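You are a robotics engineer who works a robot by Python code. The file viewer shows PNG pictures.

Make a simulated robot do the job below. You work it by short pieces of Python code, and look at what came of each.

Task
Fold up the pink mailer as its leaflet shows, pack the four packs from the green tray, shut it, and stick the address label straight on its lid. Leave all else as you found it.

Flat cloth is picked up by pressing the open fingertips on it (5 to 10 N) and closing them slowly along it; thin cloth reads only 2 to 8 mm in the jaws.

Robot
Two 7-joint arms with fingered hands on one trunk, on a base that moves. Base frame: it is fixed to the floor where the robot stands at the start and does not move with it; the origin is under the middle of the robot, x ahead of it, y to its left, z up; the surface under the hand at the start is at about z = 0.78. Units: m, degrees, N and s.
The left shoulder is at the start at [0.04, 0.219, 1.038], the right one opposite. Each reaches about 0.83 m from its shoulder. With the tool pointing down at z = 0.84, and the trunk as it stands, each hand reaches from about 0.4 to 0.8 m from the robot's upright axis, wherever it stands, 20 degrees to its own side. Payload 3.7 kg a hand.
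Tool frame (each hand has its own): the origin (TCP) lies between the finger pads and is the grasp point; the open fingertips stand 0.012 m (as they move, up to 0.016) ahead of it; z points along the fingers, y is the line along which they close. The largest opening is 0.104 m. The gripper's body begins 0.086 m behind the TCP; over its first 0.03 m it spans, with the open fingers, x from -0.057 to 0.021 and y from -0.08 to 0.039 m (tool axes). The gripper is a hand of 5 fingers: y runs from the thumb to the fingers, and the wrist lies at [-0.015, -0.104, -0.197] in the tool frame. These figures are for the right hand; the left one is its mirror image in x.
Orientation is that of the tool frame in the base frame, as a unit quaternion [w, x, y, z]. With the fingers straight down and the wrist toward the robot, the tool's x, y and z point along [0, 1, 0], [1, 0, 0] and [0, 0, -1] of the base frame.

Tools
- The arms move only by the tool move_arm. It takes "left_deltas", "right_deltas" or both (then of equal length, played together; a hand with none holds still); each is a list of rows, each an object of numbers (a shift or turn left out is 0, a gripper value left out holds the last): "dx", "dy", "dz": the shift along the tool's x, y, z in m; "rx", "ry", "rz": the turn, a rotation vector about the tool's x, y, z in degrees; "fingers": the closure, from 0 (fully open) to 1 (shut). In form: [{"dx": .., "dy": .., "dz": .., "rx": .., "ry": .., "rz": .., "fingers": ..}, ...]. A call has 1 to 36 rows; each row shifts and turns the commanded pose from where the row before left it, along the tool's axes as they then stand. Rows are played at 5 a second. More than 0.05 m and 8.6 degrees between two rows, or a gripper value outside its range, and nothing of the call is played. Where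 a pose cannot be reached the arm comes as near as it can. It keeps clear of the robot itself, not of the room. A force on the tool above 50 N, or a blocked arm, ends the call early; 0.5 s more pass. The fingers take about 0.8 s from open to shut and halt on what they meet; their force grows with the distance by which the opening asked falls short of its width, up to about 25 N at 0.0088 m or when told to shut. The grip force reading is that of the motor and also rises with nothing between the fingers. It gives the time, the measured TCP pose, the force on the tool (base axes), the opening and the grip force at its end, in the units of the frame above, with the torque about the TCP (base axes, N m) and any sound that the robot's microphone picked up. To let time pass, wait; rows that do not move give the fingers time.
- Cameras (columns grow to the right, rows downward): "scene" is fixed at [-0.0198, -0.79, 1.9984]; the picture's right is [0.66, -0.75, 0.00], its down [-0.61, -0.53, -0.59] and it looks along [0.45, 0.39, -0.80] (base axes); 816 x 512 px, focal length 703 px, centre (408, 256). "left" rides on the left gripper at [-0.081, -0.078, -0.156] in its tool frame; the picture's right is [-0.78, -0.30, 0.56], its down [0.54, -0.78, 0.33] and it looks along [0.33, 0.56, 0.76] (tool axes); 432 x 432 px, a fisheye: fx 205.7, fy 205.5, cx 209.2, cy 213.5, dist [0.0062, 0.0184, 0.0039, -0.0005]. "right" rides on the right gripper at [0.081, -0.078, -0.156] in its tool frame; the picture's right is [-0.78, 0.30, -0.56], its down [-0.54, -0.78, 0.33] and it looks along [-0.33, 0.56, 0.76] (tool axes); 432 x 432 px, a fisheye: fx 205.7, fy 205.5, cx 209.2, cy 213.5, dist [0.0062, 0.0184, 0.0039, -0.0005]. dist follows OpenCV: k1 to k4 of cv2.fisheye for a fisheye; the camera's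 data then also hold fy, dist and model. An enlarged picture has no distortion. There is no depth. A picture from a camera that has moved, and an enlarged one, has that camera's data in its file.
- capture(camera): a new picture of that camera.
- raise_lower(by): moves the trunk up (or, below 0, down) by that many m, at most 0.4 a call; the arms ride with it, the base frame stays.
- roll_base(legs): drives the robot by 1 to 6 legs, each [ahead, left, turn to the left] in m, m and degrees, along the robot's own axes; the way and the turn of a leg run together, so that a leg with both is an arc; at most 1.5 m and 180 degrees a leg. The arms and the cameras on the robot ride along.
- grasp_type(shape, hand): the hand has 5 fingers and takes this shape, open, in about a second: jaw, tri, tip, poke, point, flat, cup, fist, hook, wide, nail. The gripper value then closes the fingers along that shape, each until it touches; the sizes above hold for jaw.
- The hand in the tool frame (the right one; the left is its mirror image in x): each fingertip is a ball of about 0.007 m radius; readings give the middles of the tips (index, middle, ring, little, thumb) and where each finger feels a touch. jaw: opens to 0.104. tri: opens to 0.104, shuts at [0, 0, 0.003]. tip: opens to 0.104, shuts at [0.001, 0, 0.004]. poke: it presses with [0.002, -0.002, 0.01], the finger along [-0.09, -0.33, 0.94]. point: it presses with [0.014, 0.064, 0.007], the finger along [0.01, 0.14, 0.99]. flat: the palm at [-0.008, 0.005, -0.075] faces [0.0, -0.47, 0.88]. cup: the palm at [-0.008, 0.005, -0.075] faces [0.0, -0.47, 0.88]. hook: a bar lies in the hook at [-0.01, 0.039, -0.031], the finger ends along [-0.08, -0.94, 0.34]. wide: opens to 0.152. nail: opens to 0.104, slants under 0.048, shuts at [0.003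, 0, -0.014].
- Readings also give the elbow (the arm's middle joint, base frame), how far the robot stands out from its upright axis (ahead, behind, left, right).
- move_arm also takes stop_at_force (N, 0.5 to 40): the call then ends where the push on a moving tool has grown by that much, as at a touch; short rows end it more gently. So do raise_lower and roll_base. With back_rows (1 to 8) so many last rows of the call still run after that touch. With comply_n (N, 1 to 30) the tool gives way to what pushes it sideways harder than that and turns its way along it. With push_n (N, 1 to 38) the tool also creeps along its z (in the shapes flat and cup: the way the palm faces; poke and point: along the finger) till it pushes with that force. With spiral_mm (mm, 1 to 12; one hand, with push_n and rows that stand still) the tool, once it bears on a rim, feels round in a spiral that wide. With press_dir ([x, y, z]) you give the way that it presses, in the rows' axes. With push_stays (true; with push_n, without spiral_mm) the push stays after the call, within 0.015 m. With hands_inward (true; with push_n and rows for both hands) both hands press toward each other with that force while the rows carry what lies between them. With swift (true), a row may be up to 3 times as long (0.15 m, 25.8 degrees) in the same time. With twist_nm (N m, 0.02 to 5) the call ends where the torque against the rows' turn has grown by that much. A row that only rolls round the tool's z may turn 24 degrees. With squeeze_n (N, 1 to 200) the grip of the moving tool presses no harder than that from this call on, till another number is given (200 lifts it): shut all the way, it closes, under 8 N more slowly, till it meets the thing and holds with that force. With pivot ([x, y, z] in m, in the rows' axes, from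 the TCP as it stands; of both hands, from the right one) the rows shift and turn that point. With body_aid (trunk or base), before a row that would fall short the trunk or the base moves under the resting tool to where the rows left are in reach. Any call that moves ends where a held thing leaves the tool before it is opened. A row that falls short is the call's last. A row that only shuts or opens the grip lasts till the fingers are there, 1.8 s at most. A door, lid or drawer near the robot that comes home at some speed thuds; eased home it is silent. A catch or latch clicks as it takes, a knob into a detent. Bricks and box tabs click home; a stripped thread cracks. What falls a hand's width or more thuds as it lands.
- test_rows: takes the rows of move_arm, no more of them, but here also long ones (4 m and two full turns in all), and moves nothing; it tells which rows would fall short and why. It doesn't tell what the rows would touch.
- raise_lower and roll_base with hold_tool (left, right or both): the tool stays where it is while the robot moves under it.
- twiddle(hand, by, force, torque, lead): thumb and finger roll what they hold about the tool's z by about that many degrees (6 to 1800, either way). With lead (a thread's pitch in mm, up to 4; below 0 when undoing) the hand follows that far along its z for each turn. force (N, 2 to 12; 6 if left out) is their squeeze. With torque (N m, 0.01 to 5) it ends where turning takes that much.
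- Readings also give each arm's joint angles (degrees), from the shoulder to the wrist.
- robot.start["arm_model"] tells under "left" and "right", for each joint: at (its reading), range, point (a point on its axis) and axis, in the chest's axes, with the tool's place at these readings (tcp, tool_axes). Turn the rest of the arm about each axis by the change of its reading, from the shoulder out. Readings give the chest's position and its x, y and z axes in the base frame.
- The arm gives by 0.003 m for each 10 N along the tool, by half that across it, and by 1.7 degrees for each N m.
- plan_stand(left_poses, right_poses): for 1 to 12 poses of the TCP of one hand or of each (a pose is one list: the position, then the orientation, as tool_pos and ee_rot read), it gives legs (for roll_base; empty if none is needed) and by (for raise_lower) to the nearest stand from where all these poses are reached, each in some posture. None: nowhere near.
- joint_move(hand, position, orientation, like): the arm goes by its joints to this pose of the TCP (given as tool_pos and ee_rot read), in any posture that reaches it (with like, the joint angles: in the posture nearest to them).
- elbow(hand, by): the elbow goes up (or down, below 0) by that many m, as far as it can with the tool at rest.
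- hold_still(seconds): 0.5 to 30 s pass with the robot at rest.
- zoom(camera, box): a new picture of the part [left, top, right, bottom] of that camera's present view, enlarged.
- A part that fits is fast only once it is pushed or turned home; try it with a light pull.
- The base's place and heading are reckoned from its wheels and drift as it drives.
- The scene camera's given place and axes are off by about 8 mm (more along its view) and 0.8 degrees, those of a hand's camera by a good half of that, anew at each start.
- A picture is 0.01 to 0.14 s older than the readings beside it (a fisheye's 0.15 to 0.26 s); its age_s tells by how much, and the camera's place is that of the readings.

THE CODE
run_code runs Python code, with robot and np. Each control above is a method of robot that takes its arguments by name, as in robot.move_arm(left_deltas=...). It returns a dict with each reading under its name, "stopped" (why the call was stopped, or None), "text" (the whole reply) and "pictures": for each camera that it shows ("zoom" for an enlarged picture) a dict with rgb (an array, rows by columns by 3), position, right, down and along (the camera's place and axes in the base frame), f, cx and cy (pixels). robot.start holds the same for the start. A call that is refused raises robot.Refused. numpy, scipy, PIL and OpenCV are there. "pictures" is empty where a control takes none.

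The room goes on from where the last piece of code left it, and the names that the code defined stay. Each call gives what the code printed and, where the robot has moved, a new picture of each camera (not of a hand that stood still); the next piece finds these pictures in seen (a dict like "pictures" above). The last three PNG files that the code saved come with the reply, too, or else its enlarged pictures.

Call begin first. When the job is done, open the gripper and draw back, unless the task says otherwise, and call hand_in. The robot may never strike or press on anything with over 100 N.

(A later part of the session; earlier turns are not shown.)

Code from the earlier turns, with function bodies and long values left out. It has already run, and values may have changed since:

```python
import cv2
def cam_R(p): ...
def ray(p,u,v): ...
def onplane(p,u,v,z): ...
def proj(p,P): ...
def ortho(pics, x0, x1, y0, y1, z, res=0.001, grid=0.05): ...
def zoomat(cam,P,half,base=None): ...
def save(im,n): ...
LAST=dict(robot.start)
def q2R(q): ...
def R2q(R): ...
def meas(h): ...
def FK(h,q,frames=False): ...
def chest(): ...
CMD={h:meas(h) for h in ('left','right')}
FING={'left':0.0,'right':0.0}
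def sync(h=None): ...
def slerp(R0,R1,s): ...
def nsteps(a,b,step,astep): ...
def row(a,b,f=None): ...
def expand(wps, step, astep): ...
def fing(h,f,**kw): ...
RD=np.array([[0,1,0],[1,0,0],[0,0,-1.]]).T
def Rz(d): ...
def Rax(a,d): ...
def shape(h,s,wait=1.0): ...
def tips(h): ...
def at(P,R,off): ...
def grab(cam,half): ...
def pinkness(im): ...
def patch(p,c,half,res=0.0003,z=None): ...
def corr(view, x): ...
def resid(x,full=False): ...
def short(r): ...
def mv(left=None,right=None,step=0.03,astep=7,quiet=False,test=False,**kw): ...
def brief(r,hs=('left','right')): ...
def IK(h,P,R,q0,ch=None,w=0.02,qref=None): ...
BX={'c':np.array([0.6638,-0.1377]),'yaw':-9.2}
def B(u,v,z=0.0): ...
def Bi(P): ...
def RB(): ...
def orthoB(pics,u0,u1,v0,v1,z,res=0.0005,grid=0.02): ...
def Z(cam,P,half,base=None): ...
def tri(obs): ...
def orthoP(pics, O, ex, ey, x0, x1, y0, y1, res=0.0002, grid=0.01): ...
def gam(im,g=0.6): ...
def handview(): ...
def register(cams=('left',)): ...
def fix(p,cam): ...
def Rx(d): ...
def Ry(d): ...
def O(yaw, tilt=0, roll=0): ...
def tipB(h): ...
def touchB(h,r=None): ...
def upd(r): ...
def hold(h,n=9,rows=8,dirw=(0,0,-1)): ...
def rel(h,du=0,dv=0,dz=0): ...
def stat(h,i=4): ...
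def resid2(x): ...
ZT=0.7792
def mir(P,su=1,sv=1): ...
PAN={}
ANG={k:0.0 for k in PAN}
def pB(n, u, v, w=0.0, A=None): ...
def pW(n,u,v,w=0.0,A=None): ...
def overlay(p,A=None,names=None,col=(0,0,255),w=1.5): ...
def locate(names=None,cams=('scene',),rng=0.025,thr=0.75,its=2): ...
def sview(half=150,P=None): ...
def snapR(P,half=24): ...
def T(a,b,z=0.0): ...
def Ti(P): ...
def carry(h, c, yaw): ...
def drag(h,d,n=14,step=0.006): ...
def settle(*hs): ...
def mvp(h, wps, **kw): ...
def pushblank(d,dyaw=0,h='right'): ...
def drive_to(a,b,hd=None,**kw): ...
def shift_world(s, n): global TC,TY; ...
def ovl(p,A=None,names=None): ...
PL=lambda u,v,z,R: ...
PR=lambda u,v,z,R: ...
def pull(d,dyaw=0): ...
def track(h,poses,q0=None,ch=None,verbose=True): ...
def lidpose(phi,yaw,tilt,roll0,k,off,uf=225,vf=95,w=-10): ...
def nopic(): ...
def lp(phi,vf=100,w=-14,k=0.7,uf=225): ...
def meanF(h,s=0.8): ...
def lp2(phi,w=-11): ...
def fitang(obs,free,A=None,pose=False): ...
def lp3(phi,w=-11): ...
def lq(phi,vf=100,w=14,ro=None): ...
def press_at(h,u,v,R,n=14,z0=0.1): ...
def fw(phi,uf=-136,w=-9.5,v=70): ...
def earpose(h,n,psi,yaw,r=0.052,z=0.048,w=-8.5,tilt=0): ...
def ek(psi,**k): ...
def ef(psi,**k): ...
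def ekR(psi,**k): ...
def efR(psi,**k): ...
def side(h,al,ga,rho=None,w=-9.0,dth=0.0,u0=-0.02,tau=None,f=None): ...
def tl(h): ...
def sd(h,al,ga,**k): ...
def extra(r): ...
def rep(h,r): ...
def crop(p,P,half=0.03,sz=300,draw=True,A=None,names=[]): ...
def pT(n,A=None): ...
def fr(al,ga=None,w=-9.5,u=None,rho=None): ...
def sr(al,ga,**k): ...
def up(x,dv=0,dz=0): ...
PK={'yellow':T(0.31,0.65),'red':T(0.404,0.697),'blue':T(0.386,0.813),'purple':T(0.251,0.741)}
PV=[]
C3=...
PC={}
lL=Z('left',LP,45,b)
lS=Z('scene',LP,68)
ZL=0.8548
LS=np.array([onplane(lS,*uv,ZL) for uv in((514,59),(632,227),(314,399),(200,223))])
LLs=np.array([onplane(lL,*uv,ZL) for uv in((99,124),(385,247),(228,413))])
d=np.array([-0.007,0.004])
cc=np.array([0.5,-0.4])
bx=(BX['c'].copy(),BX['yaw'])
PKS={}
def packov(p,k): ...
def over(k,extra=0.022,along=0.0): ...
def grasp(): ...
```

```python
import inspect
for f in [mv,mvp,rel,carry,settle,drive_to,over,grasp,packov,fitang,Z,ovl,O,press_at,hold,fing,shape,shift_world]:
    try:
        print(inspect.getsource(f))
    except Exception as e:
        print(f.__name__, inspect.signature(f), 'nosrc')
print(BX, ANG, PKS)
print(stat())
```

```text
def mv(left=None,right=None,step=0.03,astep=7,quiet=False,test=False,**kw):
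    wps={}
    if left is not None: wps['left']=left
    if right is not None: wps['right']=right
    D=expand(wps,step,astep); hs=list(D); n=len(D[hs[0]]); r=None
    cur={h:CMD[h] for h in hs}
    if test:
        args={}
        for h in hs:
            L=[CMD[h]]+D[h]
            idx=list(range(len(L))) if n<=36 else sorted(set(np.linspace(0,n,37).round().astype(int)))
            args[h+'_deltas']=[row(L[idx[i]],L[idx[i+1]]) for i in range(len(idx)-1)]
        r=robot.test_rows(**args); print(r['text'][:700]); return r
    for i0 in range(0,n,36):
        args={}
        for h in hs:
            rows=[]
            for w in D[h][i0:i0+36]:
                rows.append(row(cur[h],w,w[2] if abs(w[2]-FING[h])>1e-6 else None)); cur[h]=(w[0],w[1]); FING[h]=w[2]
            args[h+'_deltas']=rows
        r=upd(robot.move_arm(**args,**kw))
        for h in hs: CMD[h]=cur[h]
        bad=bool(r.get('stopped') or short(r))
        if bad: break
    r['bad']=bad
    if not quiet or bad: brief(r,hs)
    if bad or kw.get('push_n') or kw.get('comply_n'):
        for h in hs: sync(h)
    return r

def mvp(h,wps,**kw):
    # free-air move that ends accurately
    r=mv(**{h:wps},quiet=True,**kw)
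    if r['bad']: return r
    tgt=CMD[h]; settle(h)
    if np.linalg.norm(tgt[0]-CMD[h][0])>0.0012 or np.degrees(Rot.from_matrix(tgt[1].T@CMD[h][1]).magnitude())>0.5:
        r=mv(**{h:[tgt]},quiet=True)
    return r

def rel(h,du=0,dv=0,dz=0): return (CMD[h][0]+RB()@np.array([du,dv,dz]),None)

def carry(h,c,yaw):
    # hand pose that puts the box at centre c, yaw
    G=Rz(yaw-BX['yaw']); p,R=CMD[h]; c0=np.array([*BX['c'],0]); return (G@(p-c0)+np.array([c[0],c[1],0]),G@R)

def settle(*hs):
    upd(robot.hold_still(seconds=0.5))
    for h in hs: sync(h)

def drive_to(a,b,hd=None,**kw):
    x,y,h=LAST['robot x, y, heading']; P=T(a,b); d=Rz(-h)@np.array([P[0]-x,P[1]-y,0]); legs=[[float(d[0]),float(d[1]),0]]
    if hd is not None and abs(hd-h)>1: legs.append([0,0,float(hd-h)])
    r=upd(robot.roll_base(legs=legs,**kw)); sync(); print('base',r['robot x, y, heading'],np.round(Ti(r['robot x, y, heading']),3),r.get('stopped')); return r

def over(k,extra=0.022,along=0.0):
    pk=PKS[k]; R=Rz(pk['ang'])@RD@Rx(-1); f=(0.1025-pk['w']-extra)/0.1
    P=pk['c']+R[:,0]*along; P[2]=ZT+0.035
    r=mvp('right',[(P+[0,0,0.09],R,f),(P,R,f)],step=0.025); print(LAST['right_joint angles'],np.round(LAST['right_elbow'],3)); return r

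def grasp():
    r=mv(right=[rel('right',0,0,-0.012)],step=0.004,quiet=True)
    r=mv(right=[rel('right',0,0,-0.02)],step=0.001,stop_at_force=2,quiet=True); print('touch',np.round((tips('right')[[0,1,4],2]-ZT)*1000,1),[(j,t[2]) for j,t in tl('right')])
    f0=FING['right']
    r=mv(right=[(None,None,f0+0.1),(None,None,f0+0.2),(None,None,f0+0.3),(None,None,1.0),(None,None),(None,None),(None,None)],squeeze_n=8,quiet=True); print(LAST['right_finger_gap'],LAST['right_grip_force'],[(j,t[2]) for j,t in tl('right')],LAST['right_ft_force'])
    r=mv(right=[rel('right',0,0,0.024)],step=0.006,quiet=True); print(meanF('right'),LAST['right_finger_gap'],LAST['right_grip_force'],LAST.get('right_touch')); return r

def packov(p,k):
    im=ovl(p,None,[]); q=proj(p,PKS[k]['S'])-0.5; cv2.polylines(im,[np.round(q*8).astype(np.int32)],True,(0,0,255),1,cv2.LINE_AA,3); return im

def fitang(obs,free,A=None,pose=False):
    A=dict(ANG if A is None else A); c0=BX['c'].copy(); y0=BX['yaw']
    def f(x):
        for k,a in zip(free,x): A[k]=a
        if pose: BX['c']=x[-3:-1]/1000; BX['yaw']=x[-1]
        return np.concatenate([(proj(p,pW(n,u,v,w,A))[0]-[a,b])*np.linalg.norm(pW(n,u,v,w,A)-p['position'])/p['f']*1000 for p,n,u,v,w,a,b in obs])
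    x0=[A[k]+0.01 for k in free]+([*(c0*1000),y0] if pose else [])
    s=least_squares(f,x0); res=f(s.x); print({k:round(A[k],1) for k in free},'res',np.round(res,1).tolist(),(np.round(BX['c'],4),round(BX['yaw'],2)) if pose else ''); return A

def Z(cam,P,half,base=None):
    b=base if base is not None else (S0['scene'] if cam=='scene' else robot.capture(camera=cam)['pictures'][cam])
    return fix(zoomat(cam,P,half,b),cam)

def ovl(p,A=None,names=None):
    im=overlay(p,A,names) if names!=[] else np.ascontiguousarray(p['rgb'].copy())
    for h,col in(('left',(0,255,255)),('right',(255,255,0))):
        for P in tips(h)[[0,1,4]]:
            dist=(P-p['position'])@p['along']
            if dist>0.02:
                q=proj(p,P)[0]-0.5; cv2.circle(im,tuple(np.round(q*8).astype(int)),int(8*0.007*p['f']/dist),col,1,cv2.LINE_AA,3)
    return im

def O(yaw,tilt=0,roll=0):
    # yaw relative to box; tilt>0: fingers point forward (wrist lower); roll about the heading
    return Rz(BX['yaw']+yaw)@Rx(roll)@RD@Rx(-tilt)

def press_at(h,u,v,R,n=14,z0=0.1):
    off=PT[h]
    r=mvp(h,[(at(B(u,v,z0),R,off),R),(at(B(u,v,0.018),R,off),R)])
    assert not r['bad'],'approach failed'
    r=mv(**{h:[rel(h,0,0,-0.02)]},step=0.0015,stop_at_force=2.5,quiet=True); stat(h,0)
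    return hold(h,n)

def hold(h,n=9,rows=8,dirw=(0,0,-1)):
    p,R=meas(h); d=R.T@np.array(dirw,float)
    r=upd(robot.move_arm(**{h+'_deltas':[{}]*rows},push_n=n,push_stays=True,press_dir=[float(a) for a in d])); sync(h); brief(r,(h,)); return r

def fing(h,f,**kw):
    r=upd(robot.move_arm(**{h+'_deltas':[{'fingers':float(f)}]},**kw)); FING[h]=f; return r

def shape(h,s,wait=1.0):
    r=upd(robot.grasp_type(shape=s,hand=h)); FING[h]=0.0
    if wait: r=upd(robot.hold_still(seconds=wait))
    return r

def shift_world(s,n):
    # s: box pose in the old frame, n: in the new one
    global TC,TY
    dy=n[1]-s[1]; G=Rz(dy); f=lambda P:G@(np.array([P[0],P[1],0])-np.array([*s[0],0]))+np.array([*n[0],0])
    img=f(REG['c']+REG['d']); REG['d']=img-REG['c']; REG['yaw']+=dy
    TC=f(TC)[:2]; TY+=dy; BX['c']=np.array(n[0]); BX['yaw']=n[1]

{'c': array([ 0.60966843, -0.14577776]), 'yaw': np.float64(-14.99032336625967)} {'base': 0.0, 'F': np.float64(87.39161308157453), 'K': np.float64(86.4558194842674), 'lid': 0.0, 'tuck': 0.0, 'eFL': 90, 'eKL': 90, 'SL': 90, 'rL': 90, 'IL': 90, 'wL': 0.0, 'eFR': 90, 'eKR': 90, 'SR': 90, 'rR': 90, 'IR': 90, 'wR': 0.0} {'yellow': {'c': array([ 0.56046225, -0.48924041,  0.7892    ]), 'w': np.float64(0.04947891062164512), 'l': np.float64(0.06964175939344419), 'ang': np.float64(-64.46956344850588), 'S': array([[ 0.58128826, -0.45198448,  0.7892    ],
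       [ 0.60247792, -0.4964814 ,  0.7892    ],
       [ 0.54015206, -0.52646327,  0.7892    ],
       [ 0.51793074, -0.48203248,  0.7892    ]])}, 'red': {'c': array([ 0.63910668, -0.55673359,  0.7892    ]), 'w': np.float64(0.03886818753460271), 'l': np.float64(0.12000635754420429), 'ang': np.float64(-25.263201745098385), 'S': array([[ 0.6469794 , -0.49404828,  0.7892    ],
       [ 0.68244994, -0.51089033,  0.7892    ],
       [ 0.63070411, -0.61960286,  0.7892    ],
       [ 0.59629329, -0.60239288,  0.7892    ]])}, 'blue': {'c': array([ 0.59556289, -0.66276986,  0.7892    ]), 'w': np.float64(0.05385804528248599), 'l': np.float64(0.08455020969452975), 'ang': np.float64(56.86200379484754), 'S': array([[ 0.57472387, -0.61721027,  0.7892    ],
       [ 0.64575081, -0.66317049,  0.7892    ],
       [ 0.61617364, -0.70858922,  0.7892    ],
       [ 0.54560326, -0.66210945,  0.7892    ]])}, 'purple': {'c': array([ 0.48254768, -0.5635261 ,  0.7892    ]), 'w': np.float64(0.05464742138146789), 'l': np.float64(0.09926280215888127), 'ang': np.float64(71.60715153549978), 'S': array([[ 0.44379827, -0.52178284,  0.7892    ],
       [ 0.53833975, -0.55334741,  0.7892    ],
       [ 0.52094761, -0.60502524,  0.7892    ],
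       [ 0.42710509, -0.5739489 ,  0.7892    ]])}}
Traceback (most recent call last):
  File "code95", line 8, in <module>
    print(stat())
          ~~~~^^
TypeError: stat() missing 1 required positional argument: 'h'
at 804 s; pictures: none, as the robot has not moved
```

```python
print(PAN)
stat('right'); stat('left')
p=robot.capture(camera='scene')['pictures']['scene']
save(p['rgb'],'s.png')
p=robot.capture(camera='right')['pictures']['right']
save(p['rgb'],'r.png')
p=robot.capture(camera='left')['pictures']['left']
save(p['rgb'],'l.png')
print(LAST['text'])
```

```text
{'base': (None, None, None, [(-74.5, -115.5), (74.5, -115.5), (74.5, 115.5), (-74.5, 115.5)]), 'F': ('base', (-74.5, 0), (-1, 0), [(-74.5, -112.5), (-146, -112.5), (-146, -11), (-135, 0), (-146, 11), (-146, 112.5), (-74.5, 112.5)]), 'K': ('base', (74.5, 0), (1, 0), [(74.5, -112.5), (146, -112.5), (146, 112.5), (74.5, 112.5)]), 'lid': ('K', (146, 0), (1, 0), [(146, -104.5), (291, -104.5), (291, 104.5), (146, 104.5)]), 'tuck': ('lid', (291, 0), (1, 0), [(291, -100), (336, -100), (349, -94), (356, -79), (356, 79), (349, 94), (336, 100), (291, 100)]), 'eFL': ('F', (0, 112.5), (0, 1), [(-77.5, 112.5), (-77.5, 179), (-81, 182.5), (-127.5, 182.5), (-140.5, 158), (-143.5, 112.5)]), 'eKL': ('K', (0, 112.5), (0, 1), [(77.5, 112.5), (77.5, 179), (81, 182.5), (127.5, 182.5), (140.5, 158), (143.5, 112.5)]), 'SL': ('base', (0, 115.5), (0, 1), [(-76, 115.5), (-76, 186.5), (76, 186.5), (76, 115.5)]), 'rL': ('SL', (0, 186.5), (0, 1), [(-72, 186.5), (-72, 193), (72, 193), (72, 186.5)]), 'IL': ('rL', (0, 193), (0, 1), [(-72, 193), (-69, 263), (-53, 263), (-51, 266), (-28, 266), (-26, 263), (26, 263), (28, 266), (51, 266), (53, 263), (69, 263), (72, 193)]), 'wL': ('lid', (0, 104.5), (0, 1), [(148, 104.5), (150, 115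), (155, 125), (164, 135), (176, 145), (191, 156), (210, 166), (262, 166), (284, 104.5)]), 'eFR': ('F', (0, -112.5), (0, -1), [(-77.5, -112.5), (-77.5, -179), (-81, -182.5), (-127.5, -182.5), (-140.5, -158), (-143.5, -112.5)]), 'eKR': ('K', (0, -112.5), (0, -1), [(77.5, -112.5), (77.5, -179), (81, -182.5), (127.5, -182.5), (140.5, -158), (143.5, -112.5)]), 'SR': ('base', (0, -115.5), (0, -1), [(-76, -115.5), (-76, -186.5), (76, -186.5), (76, -115.5)]), 'rR': ('SR', (0, -186.5), (0, -1), [(-72, -186.5), (-72, -193), (72, -193), (72, -186.5)]), 'IR': ('rR', (0, -193), (0, -1), [(-72, -193), (-69, -263), (-53, -263), (-51, -266), (-28, -266), (-26, -263), (26, -263), (28, -266), (51, -266), (53, -263), (69, -263), (72, -193)]), 'wR': ('lid', (0, -104.5), (0, -1), [(148, -104.5), (150, -115), (155, -125), (164, -135), (176, -145), (191, -156), (210, -166), (262, -166), (284, -104.5)])}
r tip [-16.3, -466.8, 36.0] F [0.5, 0.8, -0.4] touch [(0, [-20.7, -407.2, 37.1]), (1, [-4.8, -407.6, 36.4]), (4, [-15.3, -462.4, 36.5])]
l tip [-320.2, 210.0, 195.7] F [0.3, -0.6, -0.4] touch []
t: 803.7
left_tool_pos: [0.4091, 0.1144, 0.9774]
left_ee_rot: [0.0, 0.843, 0.538, -0.001]
left_ft_force: [0.1, -0.6, -0.4]
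left_mean force: [0.18, -0.21, 0.29]
left_wrist_torque: [0.05, -0.02, -0.01]
left_finger_gap: 0.1014
left_grip_force: 0.1
left_shape: jaw
left_fingertips: [[-0.0062, 0.0594, 0.0034], [0.0106, 0.0588, 0.0045], [0.0281, 0.0601, -0.0003], [0.0424, 0.0571, -0.0204], [0.0002, -0.0601, 0.0026]]
left_joint angles: [57.1, 127.5, -50.8, 126.8, 116.0, -51.0, -5.6]
left_elbow: [0.0387, 0.2562, 1.1788]
right_tool_pos: [0.4832, -0.5626, 0.8193]
right_ee_rot: [0.002, 0.159, 0.987, 0.009]
right_ft_force: [0.7, 0.6, -0.4]
right_mean force: [-0.06, -0.15, -0.17]
right_wrist_torque: [0.0, -0.02, 0.03]
right_finger_gap: 0.0497
right_grip_force: 8.1
right_shape: tri
right_fingertips: [[0.0075, 0.0331, 0.0039], [-0.0072, 0.0329, 0.0047], [-0.0264, -0.0044, -0.0659], [-0.0372, -0.0058, -0.071], [0.0001, -0.0316, 0.0035]]
right_touch: [[0.008, 0.0277, 0.0035], [-0.0079, 0.0282, 0.0042], -, -, [-0.0006, -0.0271, 0.0031]]
right_joint angles: [76.8, 44.2, -78.3, 73.1, 114.3, -70.9, -64.9]
right_elbow: [0.1746, -0.7143, 1.0194]
trunk travel left (down, up): [-0.309, 0.163]
robot x, y, heading: [0.0177, -0.2328, -15.2]
stands out: [0.599, 0.395, 0.552, 0.495]
chest position: [0.0173, -0.233, 1.0715]
chest axes: [[0.9658, -0.2592, -0.0004], [0.2592, 0.9658, -0.0007], [0.0006, 0.0005, 1.0]]
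at 804 s; pictures: s.png, r.png, l.png
```

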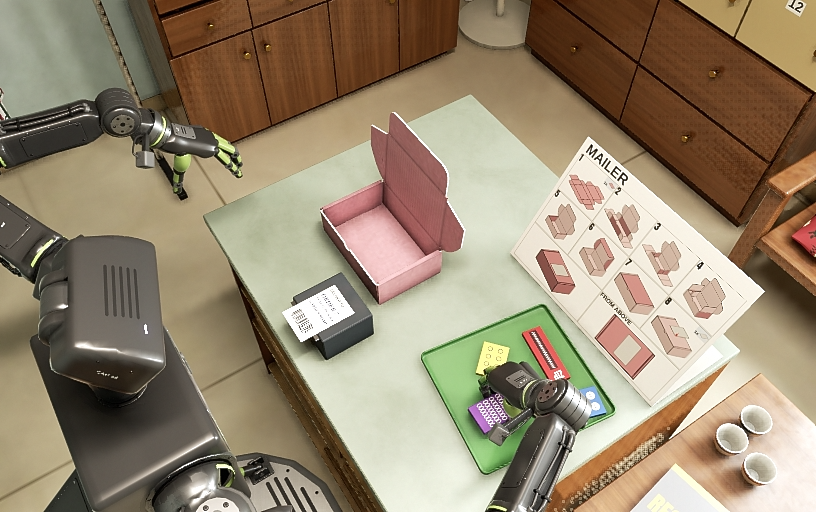

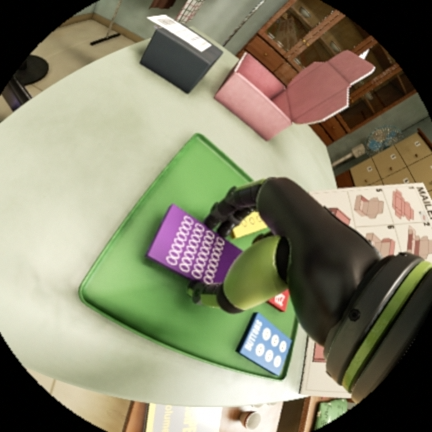

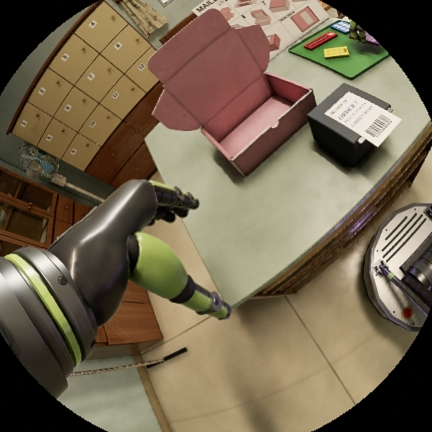

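```python
sync()
R=O(88,1)
P=CMD['right'][0].copy(); P[2]=ZT+0.14
r=mv(right=[(P,None),(T(0.245,0.68,0.14),R)],step=0.02)
r=drive_to(-0.279,0.35)
brief(r)
pl=Z('left',B(0,0,0.05),70); save(ovl(pl,None,['F','K','SL','SR','rL','rR','lid']),'a.png')
ps=Z('scene',B(0,0,0.1),140); save(ovl(ps,None,['F','K','SL','SR','rL','rR','lid']),'b.png')
pr=Z('right',B(0,0,0.05),80); save(ovl(pr,None,['F','K','SL','SR','rL','rR','lid']),'c.png')
```

```text
t=805.8 stop=
 r p=[0.4799, -0.5062, 0.9183] err=[-0.1, 0.0, -0.9] 0.2d F=[-0.1, -1.0, 0.2] gap=0.0497 grip=7.7 q=[87, 42, -76, 81, 114, -76, -50]
  right_touch: [[0.0082, 0.028, 0.0042], [-0.0086, 0.0279, 0.0045], None, None, [0.0, -0.0271, 0.0034]]
base [0.0563, -0.0616, -14.9] [-0.276  0.356] None
t=807.8 stop=
 l p=[0.4449, 0.288, 0.9772] err=[0.0, 0.0, 0.0] 0.0d F=[0.4, 1.1, 0.1] gap=0.1014 grip=0.0 q=[57, 128, -50, 127, 116, -51, -6]
 r p=[0.515, -0.3335, 0.9196] err=[0.0, 0.0, 0.0] 0.0d F=[0.4, -0.2, -0.3] gap=0.0496 grip=7.9 q=[87, 42, -76, 81, 114, -76, -50]
  right_touch: [[0.0088, 0.0285, 0.0037], [-0.0078, 0.0285, 0.0039], None, None, [0.0002, -0.0266, 0.0031]]
at 808 s; pictures: scene, right, left, a.png, b.png, c.png
```

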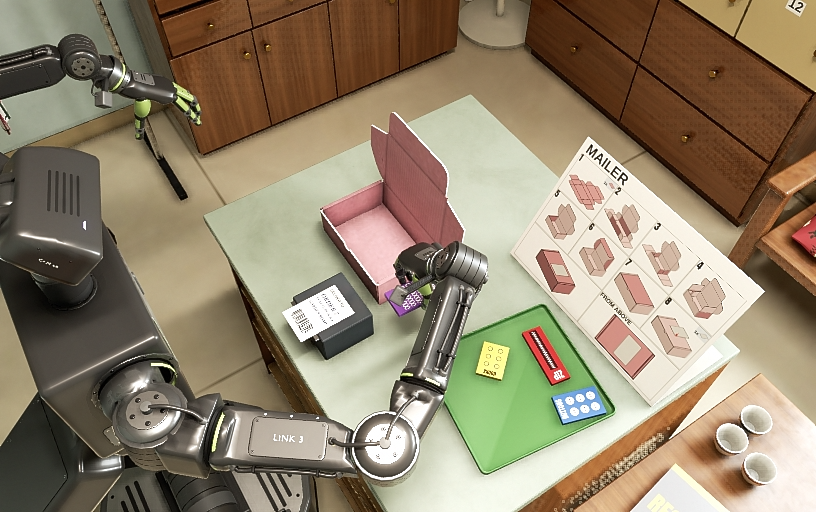

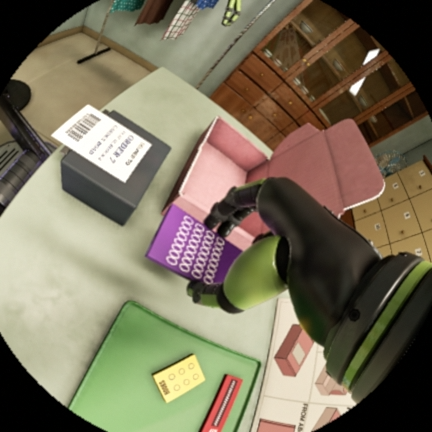

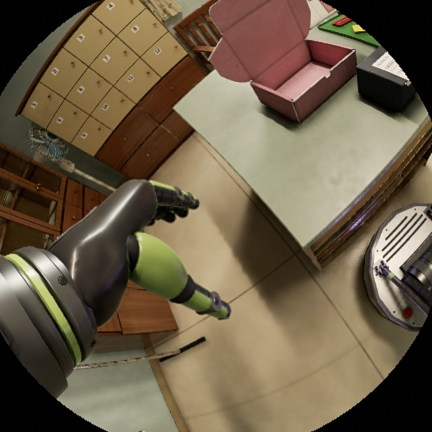

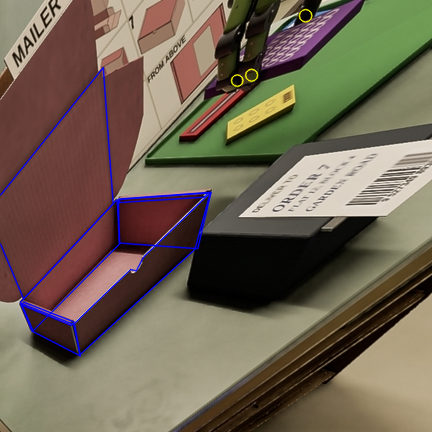

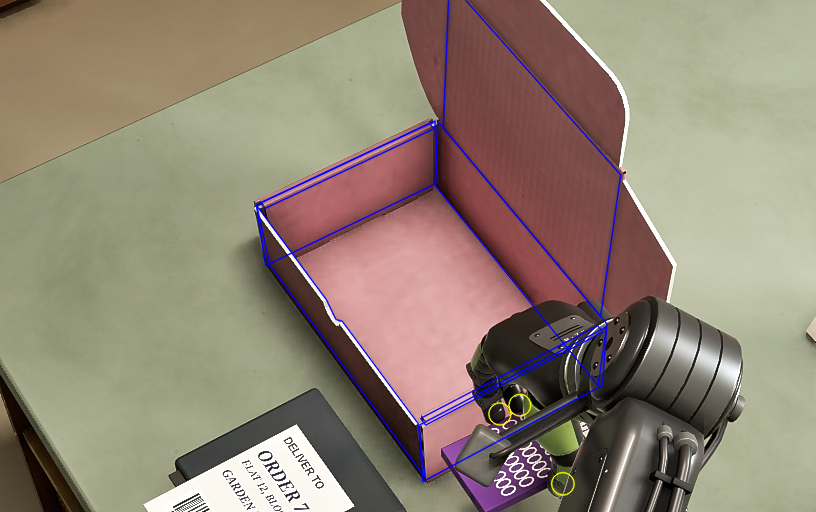

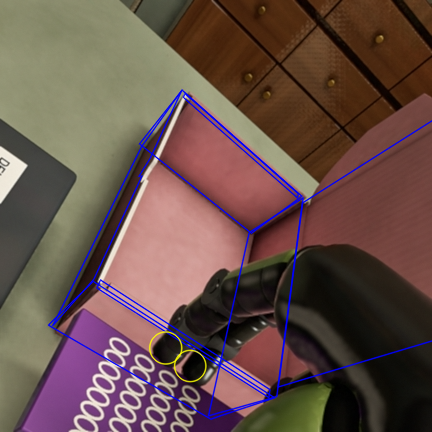

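```python
R=O(90,1)
r=mvp('right',[(B(-0.01,0.0,0.135),R),(B(-0.004,0.0,0.095),R)],step=0.02)
brief(r,('right',)); print(LAST['right_elbow'])
ps=Z('scene',B(0,0,0.1),140); save(ovl(ps,None,['F','K','SL','SR','rL','rR','lid']),'b.png')
pr=Z('right',B(0,0,0.05),110); save(ovl(pr,None,['F','K','SL','SR','rL','rR','lid']),'c.png')
pl=Z('left',B(0,0,0.1),60); save(ovl(pl,None,['F','K','SL','SR','rL','rR','lid']),'a.png')
```

```text
t=811.4 stop=
 r p=[0.6053, -0.1441, 0.8743] err=[0.0, 0.0, 0.0] 0.0d F=[0.2, 0.1, -0.1] gap=0.0498 grip=8.2 q=[85, 9, -80, 56, 108, -68, -48]
  right_touch: [[0.0087, 0.0284, 0.0038], [-0.009, 0.0286, 0.0052], None, None, [0.0003, -0.0268, 0.0029]]
[0.3328, -0.3929, 1.0465]
at 812 s; pictures: scene, right, b.png, c.png, a.png
```

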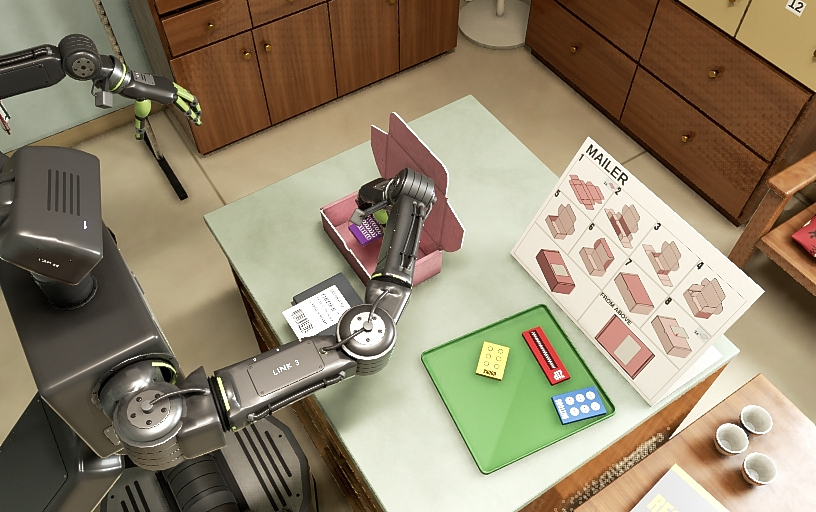

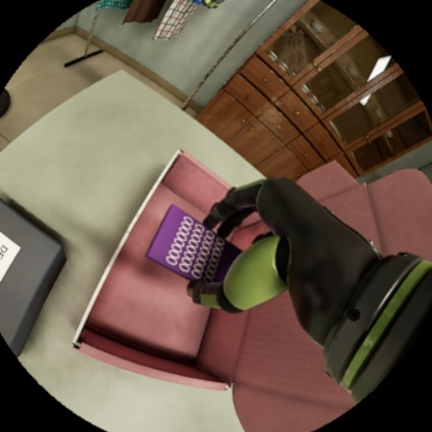

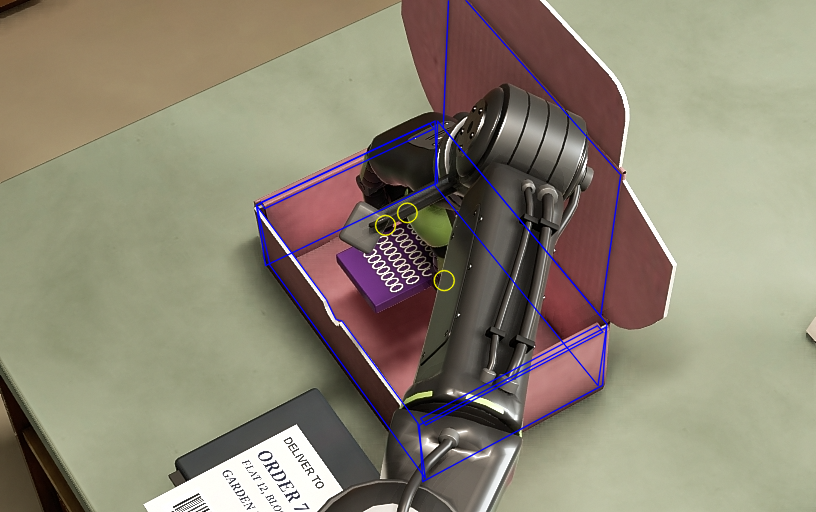

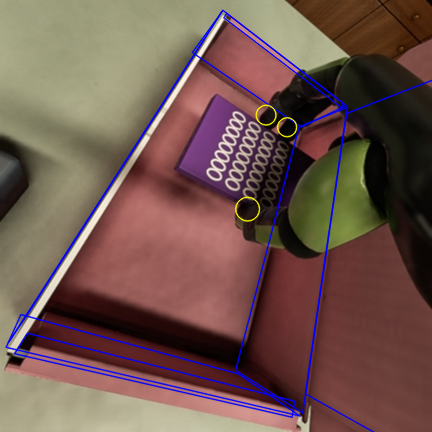

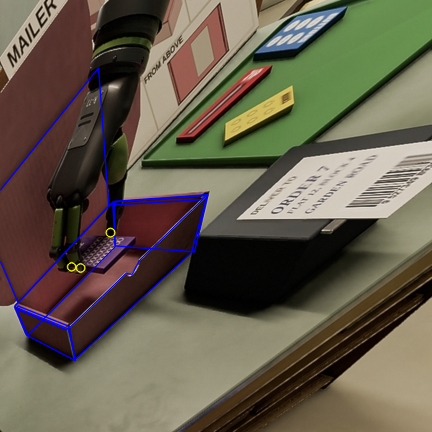

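```python
zt=tips('right')[[0,1,4],2].mean()
print([np.round(Bi(onplane(pr,u,v,zt+0.002)),4) for u,v in((217,95),(177,168))])
def place(zfloor):
    # lower until touch; zfloor = height of the surface above the table
    z=CMD['right'][0][2]-ZT
    r=mv(right=[rel('right',0,0,zfloor+0.022-z)],step=0.008,stop_at_force=4,quiet=True)
    if r['bad']: print('early touch'); stat('right'); return False
    r=mv(right=[rel('right',0,0,-0.022)],step=0.001,stop_at_force=1.5,quiet=True); print('touch',np.round((tips('right')[[0,1,4],2]-ZT)*1000,1),tl('right'))
    return True
place(0.003)
nopic()
```

```text
[array([-0.0521,  0.0233,  0.0936]), array([-0.0534, -0.0297,  0.0936])]
t=817.9 stop=stopped in row 11 (right hand): the force on the tool changed by as much as was asked; the commanded pose now 
 r p=[0.6058, -0.1456, 0.7963] err=[0.5, -1.5, 14.1] 0.2d F=[-0.4, -1.2, 0.1] gap=0.0502 grip=8.6 q=[78, 8, -82, 53, 106, -62, -53]
  right_touch: [[0.0077, 0.0275, 0.0042], [-0.0089, 0.0267, 0.0038], None, None, [-0.0002, -0.0276, 0.0039]]
touch [13.2 15.1 13.1] [(0, [-11.6, 26.7, 13.4]), (1, [5.0, 26.0, 13.9]), (4, [-3.5, -28.3, 12.6])]
at 818 s; pictures: scene, right
```

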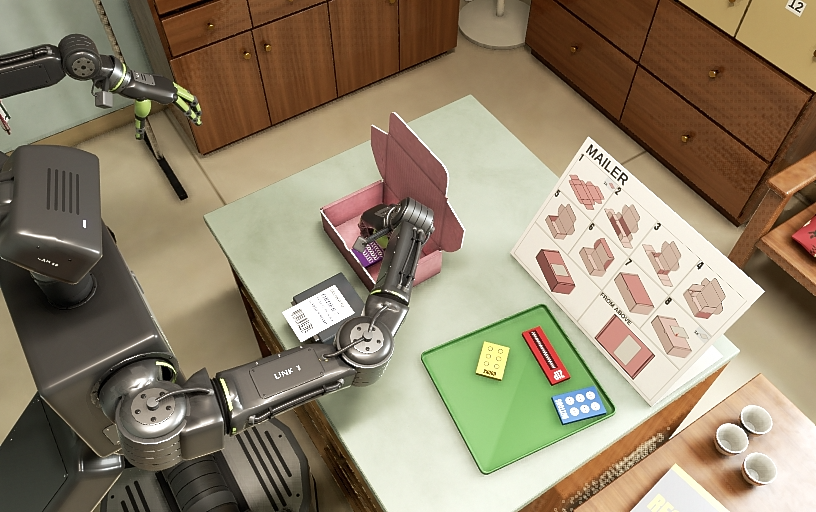

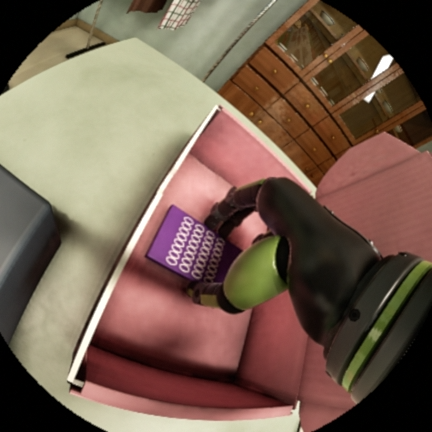

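```python
def release(w,extra=0.018):
    f=(0.1025-w-extra)/0.1
    r=mv(right=[(None,None,f),(None,None),(None,None),(None,None)],quiet=True); print(LAST['right_finger_gap'],tl('right'))
    z=CMD['right'][0][2]-ZT
    r=mv(right=[rel('right',0,0,0.015)],step=0.005,quiet=True)
    r=mv(right=[rel('right',-0.004,0,0.14-z-0.015)],step=0.02,quiet=True)
    return r
release(0.054)
pr=Z('right',B(0,0,0.03),100); save(ovl(pr,None,['F','K','SL','SR','rL','rR','lid']),'c.png')
ps=Z('scene',T(0.33,0.72,0),100); im=packov(ps,'yellow'); save(im,'b.png')
```

```text
0.0742 []
at 823 s; pictures: scene, right, c.png, b.png
```

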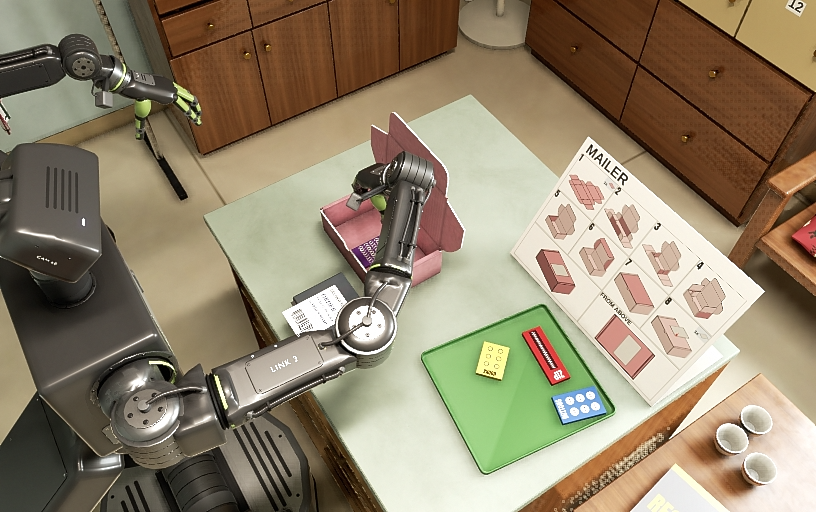

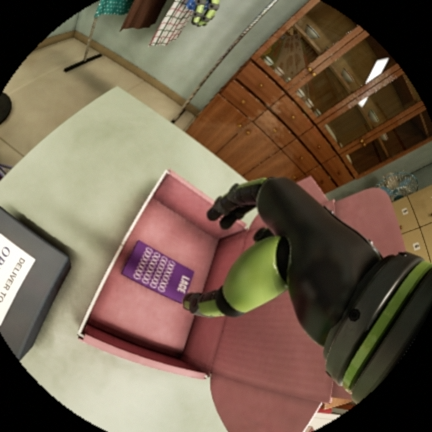

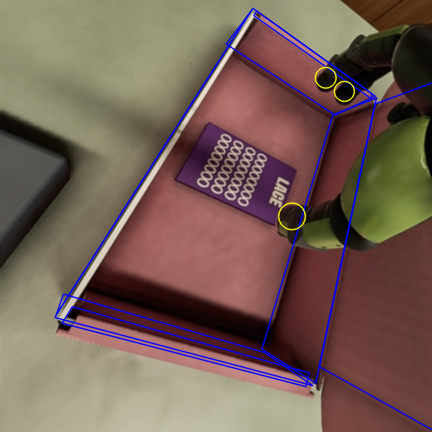

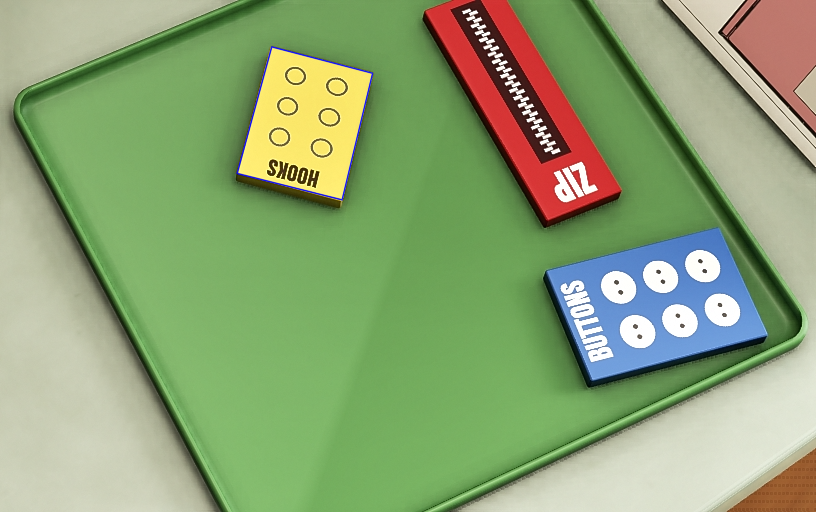

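```python
R=O(90,1)
r=mvp('right',[(B(-0.004,-0.001,0.10),R),(B(-0.004,-0.001,0.035),R)],step=0.02)
grasp()
r=mv(right=[(B(-0.014,0,0.06),R),(B(-0.02,0,0.11),R)],step=0.015,quiet=True)
r=mv(right=[(B(-0.02,0.0,0.11),O(0,1))],test=True)
track('right',[(B(-0.02,0,0.11),O(y,1)) for y in (70,45,20,0)]+[(B(-0.003,0,0.02),O(0,1))]);
nopic()
```

```text
t=829.7 stop=stopped in row 11 (right hand): the force on the tool changed by as much as was asked; the commanded pose now 
 r p=[0.6051, -0.1456, 0.7939] err=[-0.4, 0.1, 11.7] 0.5d F=[-0.2, -0.2, 0.0] gap=0.0741 grip=0.1 q=[78, 8, -82, 54, 106, -62, -53]
  right_touch: [None, None, None, None, [0.004, -0.0499, 0.0111]]
touch [12.3 11.7 11.1] [(4, 2.4)]
0.0505 7.8 [(0, 10.4), (1, 11.5), (4, 10.2)] [0.7, 0.0, 1.5]
[-0.08  0.11  0.07] 0.0502 7.7 [[0.0094, 0.0279, 0.0046], [-0.0089, 0.0275, 0.0044], None, None, [0.0001, -0.0273, 0.0032]]
every row is in reach
right fingertips at the last pose, as now bent (base frame): [[0.625, -0.141, 0.887], [0.62, -0.159, 0.887], [0.579, -0.164, 0.956], [0.574, -0.175, 0.961], [0.558, -0.133, 0.886]]
[ 77  13 -67  75  81 -68 -14] err 0 mm 0 d elbow [-0.22 -0.33  0.23] wrist [-0.04 -0.11  0.31]
[ 79  15 -73  85  64 -68  23] err 0 mm 0 d elbow [-0.22 -0.34  0.24] wrist [-0.09 -0.09  0.31]
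[ 83  12 -79  89  52 -77  56] err 0 mm 0 d elbow [-0.21 -0.33  0.26] wrist [-0.12 -0.05  0.31]
[ 87   7 -85  86  50 -87  78] err 0 mm 0 d elbow [-0.2  -0.3   0.28] wrist [-0.13 -0.01  0.31]
[ 71   5 -79  80  34 -83  72] err 0 mm 0 d elbow [-0.22 -0.29  0.2 ] wrist [-0.11 -0.01  0.22]
at 836 s; pictures: scene, right
```

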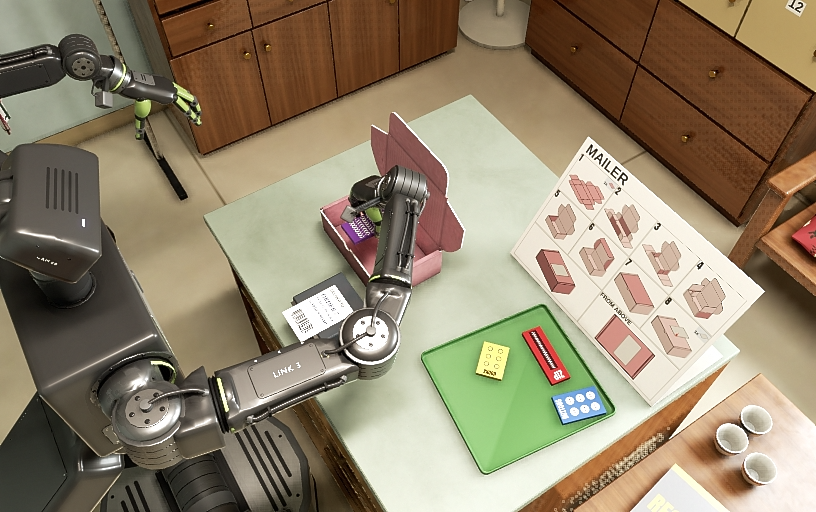

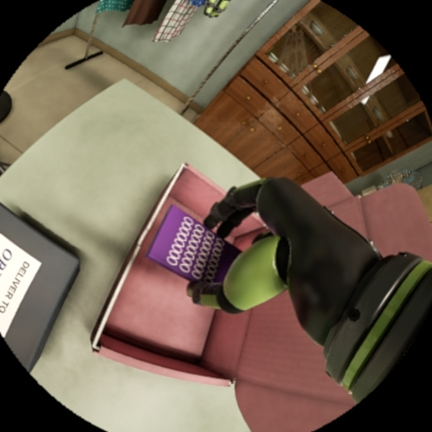

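```python
R=O(0,1)
r=mvp('right',[(B(-0.02,0.0,0.11),R),(B(-0.003,0,0.095),R)],step=0.02,stop_at_force=None) if False else mvp('right',[(B(-0.02,0.0,0.11),R),(B(-0.003,0,0.095),R)],step=0.02)
brief(r,('right',))
if not r['bad'] and place(0.003):
    release(0.054,0.014)
pr=Z('right',B(0,0,0.03),100); save(ovl(pr,None,['F','K','SL','SR','rL','rR','lid']),'c.png')
```

```text
t=839.9 stop=
 r p=[0.6074, -0.1453, 0.8739] err=[0.6, -0.3, -0.3] 0.4d F=[0.7, -0.3, -0.1] gap=0.0499 grip=8.0 q=[97, 6, -99, 82, 60, -75, 82]
  right_touch: [[0.0086, 0.0268, 0.0046], [-0.0078, 0.0273, 0.0052], None, None, [0.0006, -0.0267, 0.003]]
t=845.7 stop=stopped in row 11 (right hand): the force on the tool changed by as much as was asked; the commanded pose now 
 r p=[0.6078, -0.1452, 0.7961] err=[1.0, -0.2, 13.9] 0.2d F=[0.5, -0.7, 0.1] gap=0.0498 grip=7.9 q=[90, 4, -104, 80, 53, -70, 87]
  right_touch: [[0.0087, 0.0271, 0.0051], [-0.0086, 0.0268, 0.0048], None, None, [0.001, -0.0268, 0.0039]]
touch [13.  14.3 13.3] [(0, [25.2, 8.7, 12.2]), (1, [24.9, -8.6, 12.5]), (4, [-28.7, 1.1, 12.6])]
0.0671 []
at 850 s; pictures: scene, right, c.png
```

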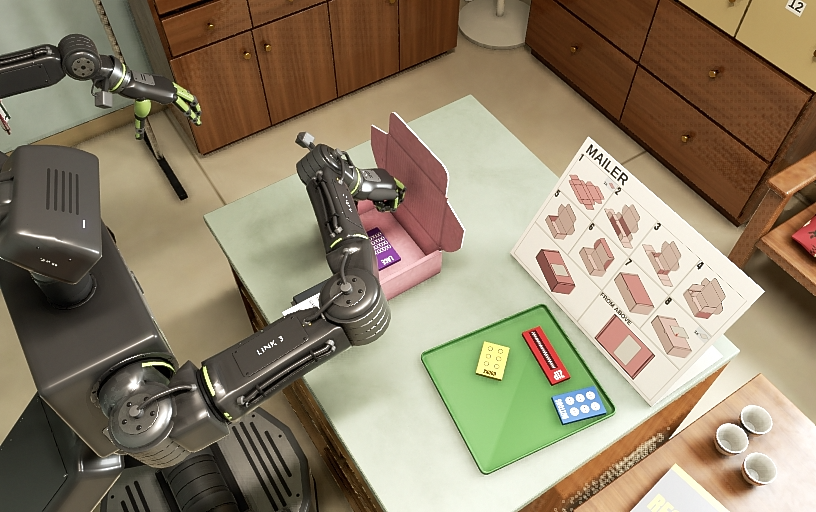

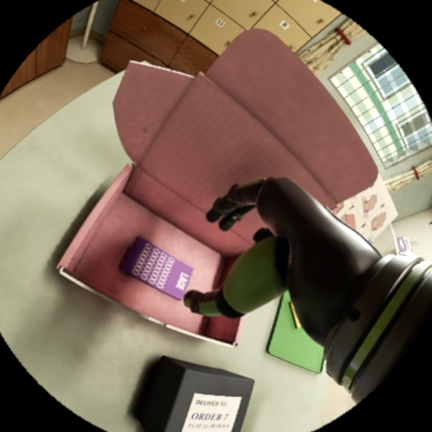

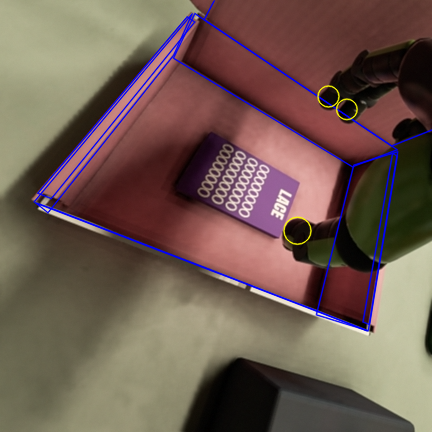

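```python
for k in PKS: print(k,np.round(Ti(PKS[k]['c']),3))
Rr=Rz(PKS['red']['ang'])@RD@Rx(-1)
path=[(B(-0.03,-0.02,0.15),O(0,1)),(T(0.22,0.55,0.15),O(-5,1)),(PKS['red']['c']+[0,0,0.13],Rr)]
track('right',path+[(PKS['red']['c'],Rr)]);
for ang in (-64.5,25.5):
    Ry_=Rz(ang)@RD@Rx(-1); print(ang); track('right',path[:2]+[(PKS['yellow']['c']+[0,0,0.1],Ry_),(PKS['yellow']['c'],Ry_)])
r=mv(right=path,step=0.03)
if not r['bad']: over('red')
pr=Z('right',PKS['red']['c'],70); save(packov(pr,'red'),'c.png')
ps=Z('scene',PKS['red']['c'],80); save(packov(ps,'red'),'b.png')
```

```text
yellow [0.319 0.643]
red [0.412 0.689]
blue [0.396 0.803]
purple [0.262 0.735]
[ 96  11 -87  91  58 -87  80] err 0 mm 0 d elbow [-0.21 -0.32  0.33] wrist [-0.14 -0.03  0.35]
[ 89  51 -78 116  59 -86  68] err 0 mm 0 d elbow [-0.31 -0.51  0.29] wrist [-0.17 -0.26  0.35]
[ 81  34 -60  55  53 -71  26] err 0 mm 0 d elbow [-0.25 -0.44  0.26] wrist [ 0.03 -0.38  0.34]
[ 66  32 -53  52  44 -60  26] err 0 mm 0 d elbow [-0.26 -0.43  0.19] wrist [ 0.03 -0.38  0.21]
-64.5
[ 96  11 -87  91  58 -87  80] err 0 mm 0 d elbow [-0.21 -0.32  0.33] wrist [-0.14 -0.03  0.35]
[ 89  51 -78 116  59 -86  68] err 0 mm 0 d elbow [-0.31 -0.51  0.29] wrist [-0.17 -0.26  0.35]
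[ 85  39 -81  83  48 -97  89] err 0 mm 0 d elbow [-0.26 -0.46  0.28] wrist [-0.04 -0.27  0.31]
[ 67  36 -70  81  33 -92  89] err 0 mm 0 d elbow [-0.27 -0.45  0.2 ] wrist [-0.04 -0.27  0.21]
25.5
[ 96  11 -87  91  58 -87  80] err 0 mm 0 d elbow [-0.21 -0.32  0.33] wrist [-0.14 -0.03  0.35]
[ 89  51 -78 116  59 -86  68] err 0 mm 0 d elbow [-0.31 -0.51  0.29] wrist [-0.17 -0.26  0.35]
[ 70  47 -53  73  84 -71 -22] err 0 mm 0 d elbow [-0.3  -0.5   0.23] wrist [-0.03 -0.43  0.31]
[ 56  44 -46  71  78 -64 -28] err 0 mm 0 d elbow [-0.32 -0.49  0.17] wrist [-0.03 -0.43  0.21]
t=854.6 stop=
 r p=[0.6383, -0.5567, 0.9193] err=[-0.8, 0.0, 0.1] 0.5d F=[0.3, -0.1, 0.9] gap=0.0671 grip=0.0 q=[97, 37, -95, 55, 76, -60, 33]
[87.9, 36.5, -99.2, 54.3, 72.5, -48.2, 37.6] [ 0.246 -0.519  1.057]
at 857 s; pictures: scene, right, c.png, b.png
```

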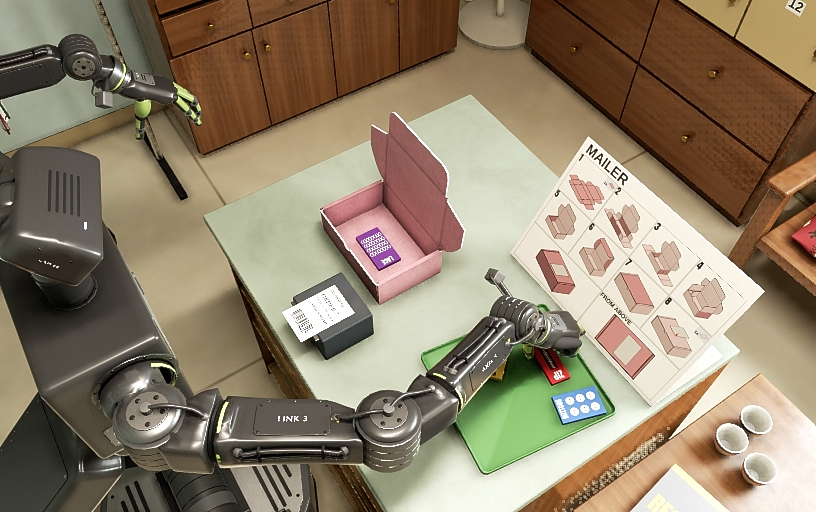

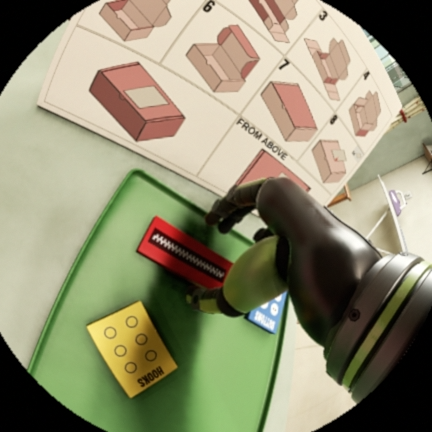

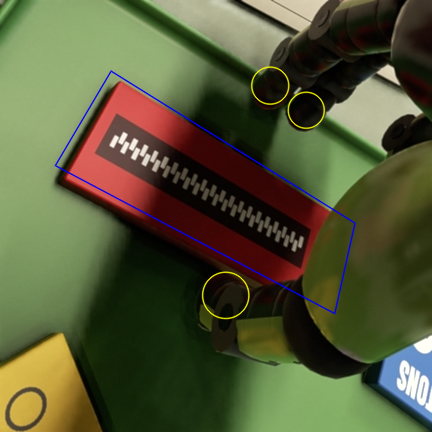

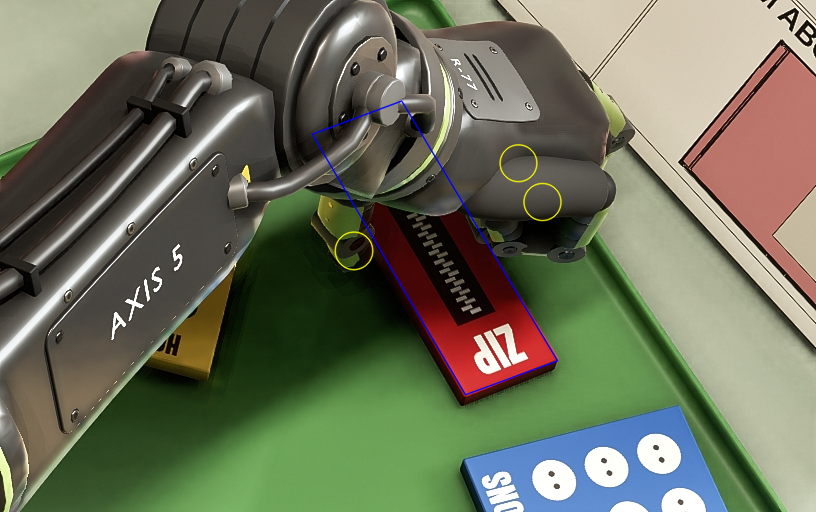

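```python
Rr=CMD['right'][1]
r=mv(right=[(CMD['right'][0]-0.004*Rr[:,0]-0.002*Rr[:,1],None)],quiet=True)
grasp()
pr=Z('right',CMD['right'][0],70); save(ovl(pr,None,[]),'c.png')
```

```text
t=860.0 stop=stopped in row 8 (right hand): the force on the tool changed by as much as was asked; the commanded pose now l
 r p=[0.6368, -0.5597, 0.7955] err=[0.9, 0.1, 13.2] 0.2d F=[-0.7, 0.0, 0.9] gap=0.0624 grip=0.1 q=[86, 37, -99, 54, 72, -46, 38]
  right_touch: [None, None, None, None, [0.0043, -0.0434, 0.0121]]
touch [12.8 12.9 13.2] [(4, 3.6)]
0.0358 7.5 [(0, 12.3), (1, 14.0), (4, 12.7)] [0.9, -0.1, 1.1]
[ 0.21  0.   -0.06] 0.0354 8.2 [[0.0088, 0.0194, 0.0045], [-0.0084, 0.0188, 0.0039], None, None, [0.0013, -0.0208, 0.004]]
at 864 s; pictures: scene, right, c.png
```

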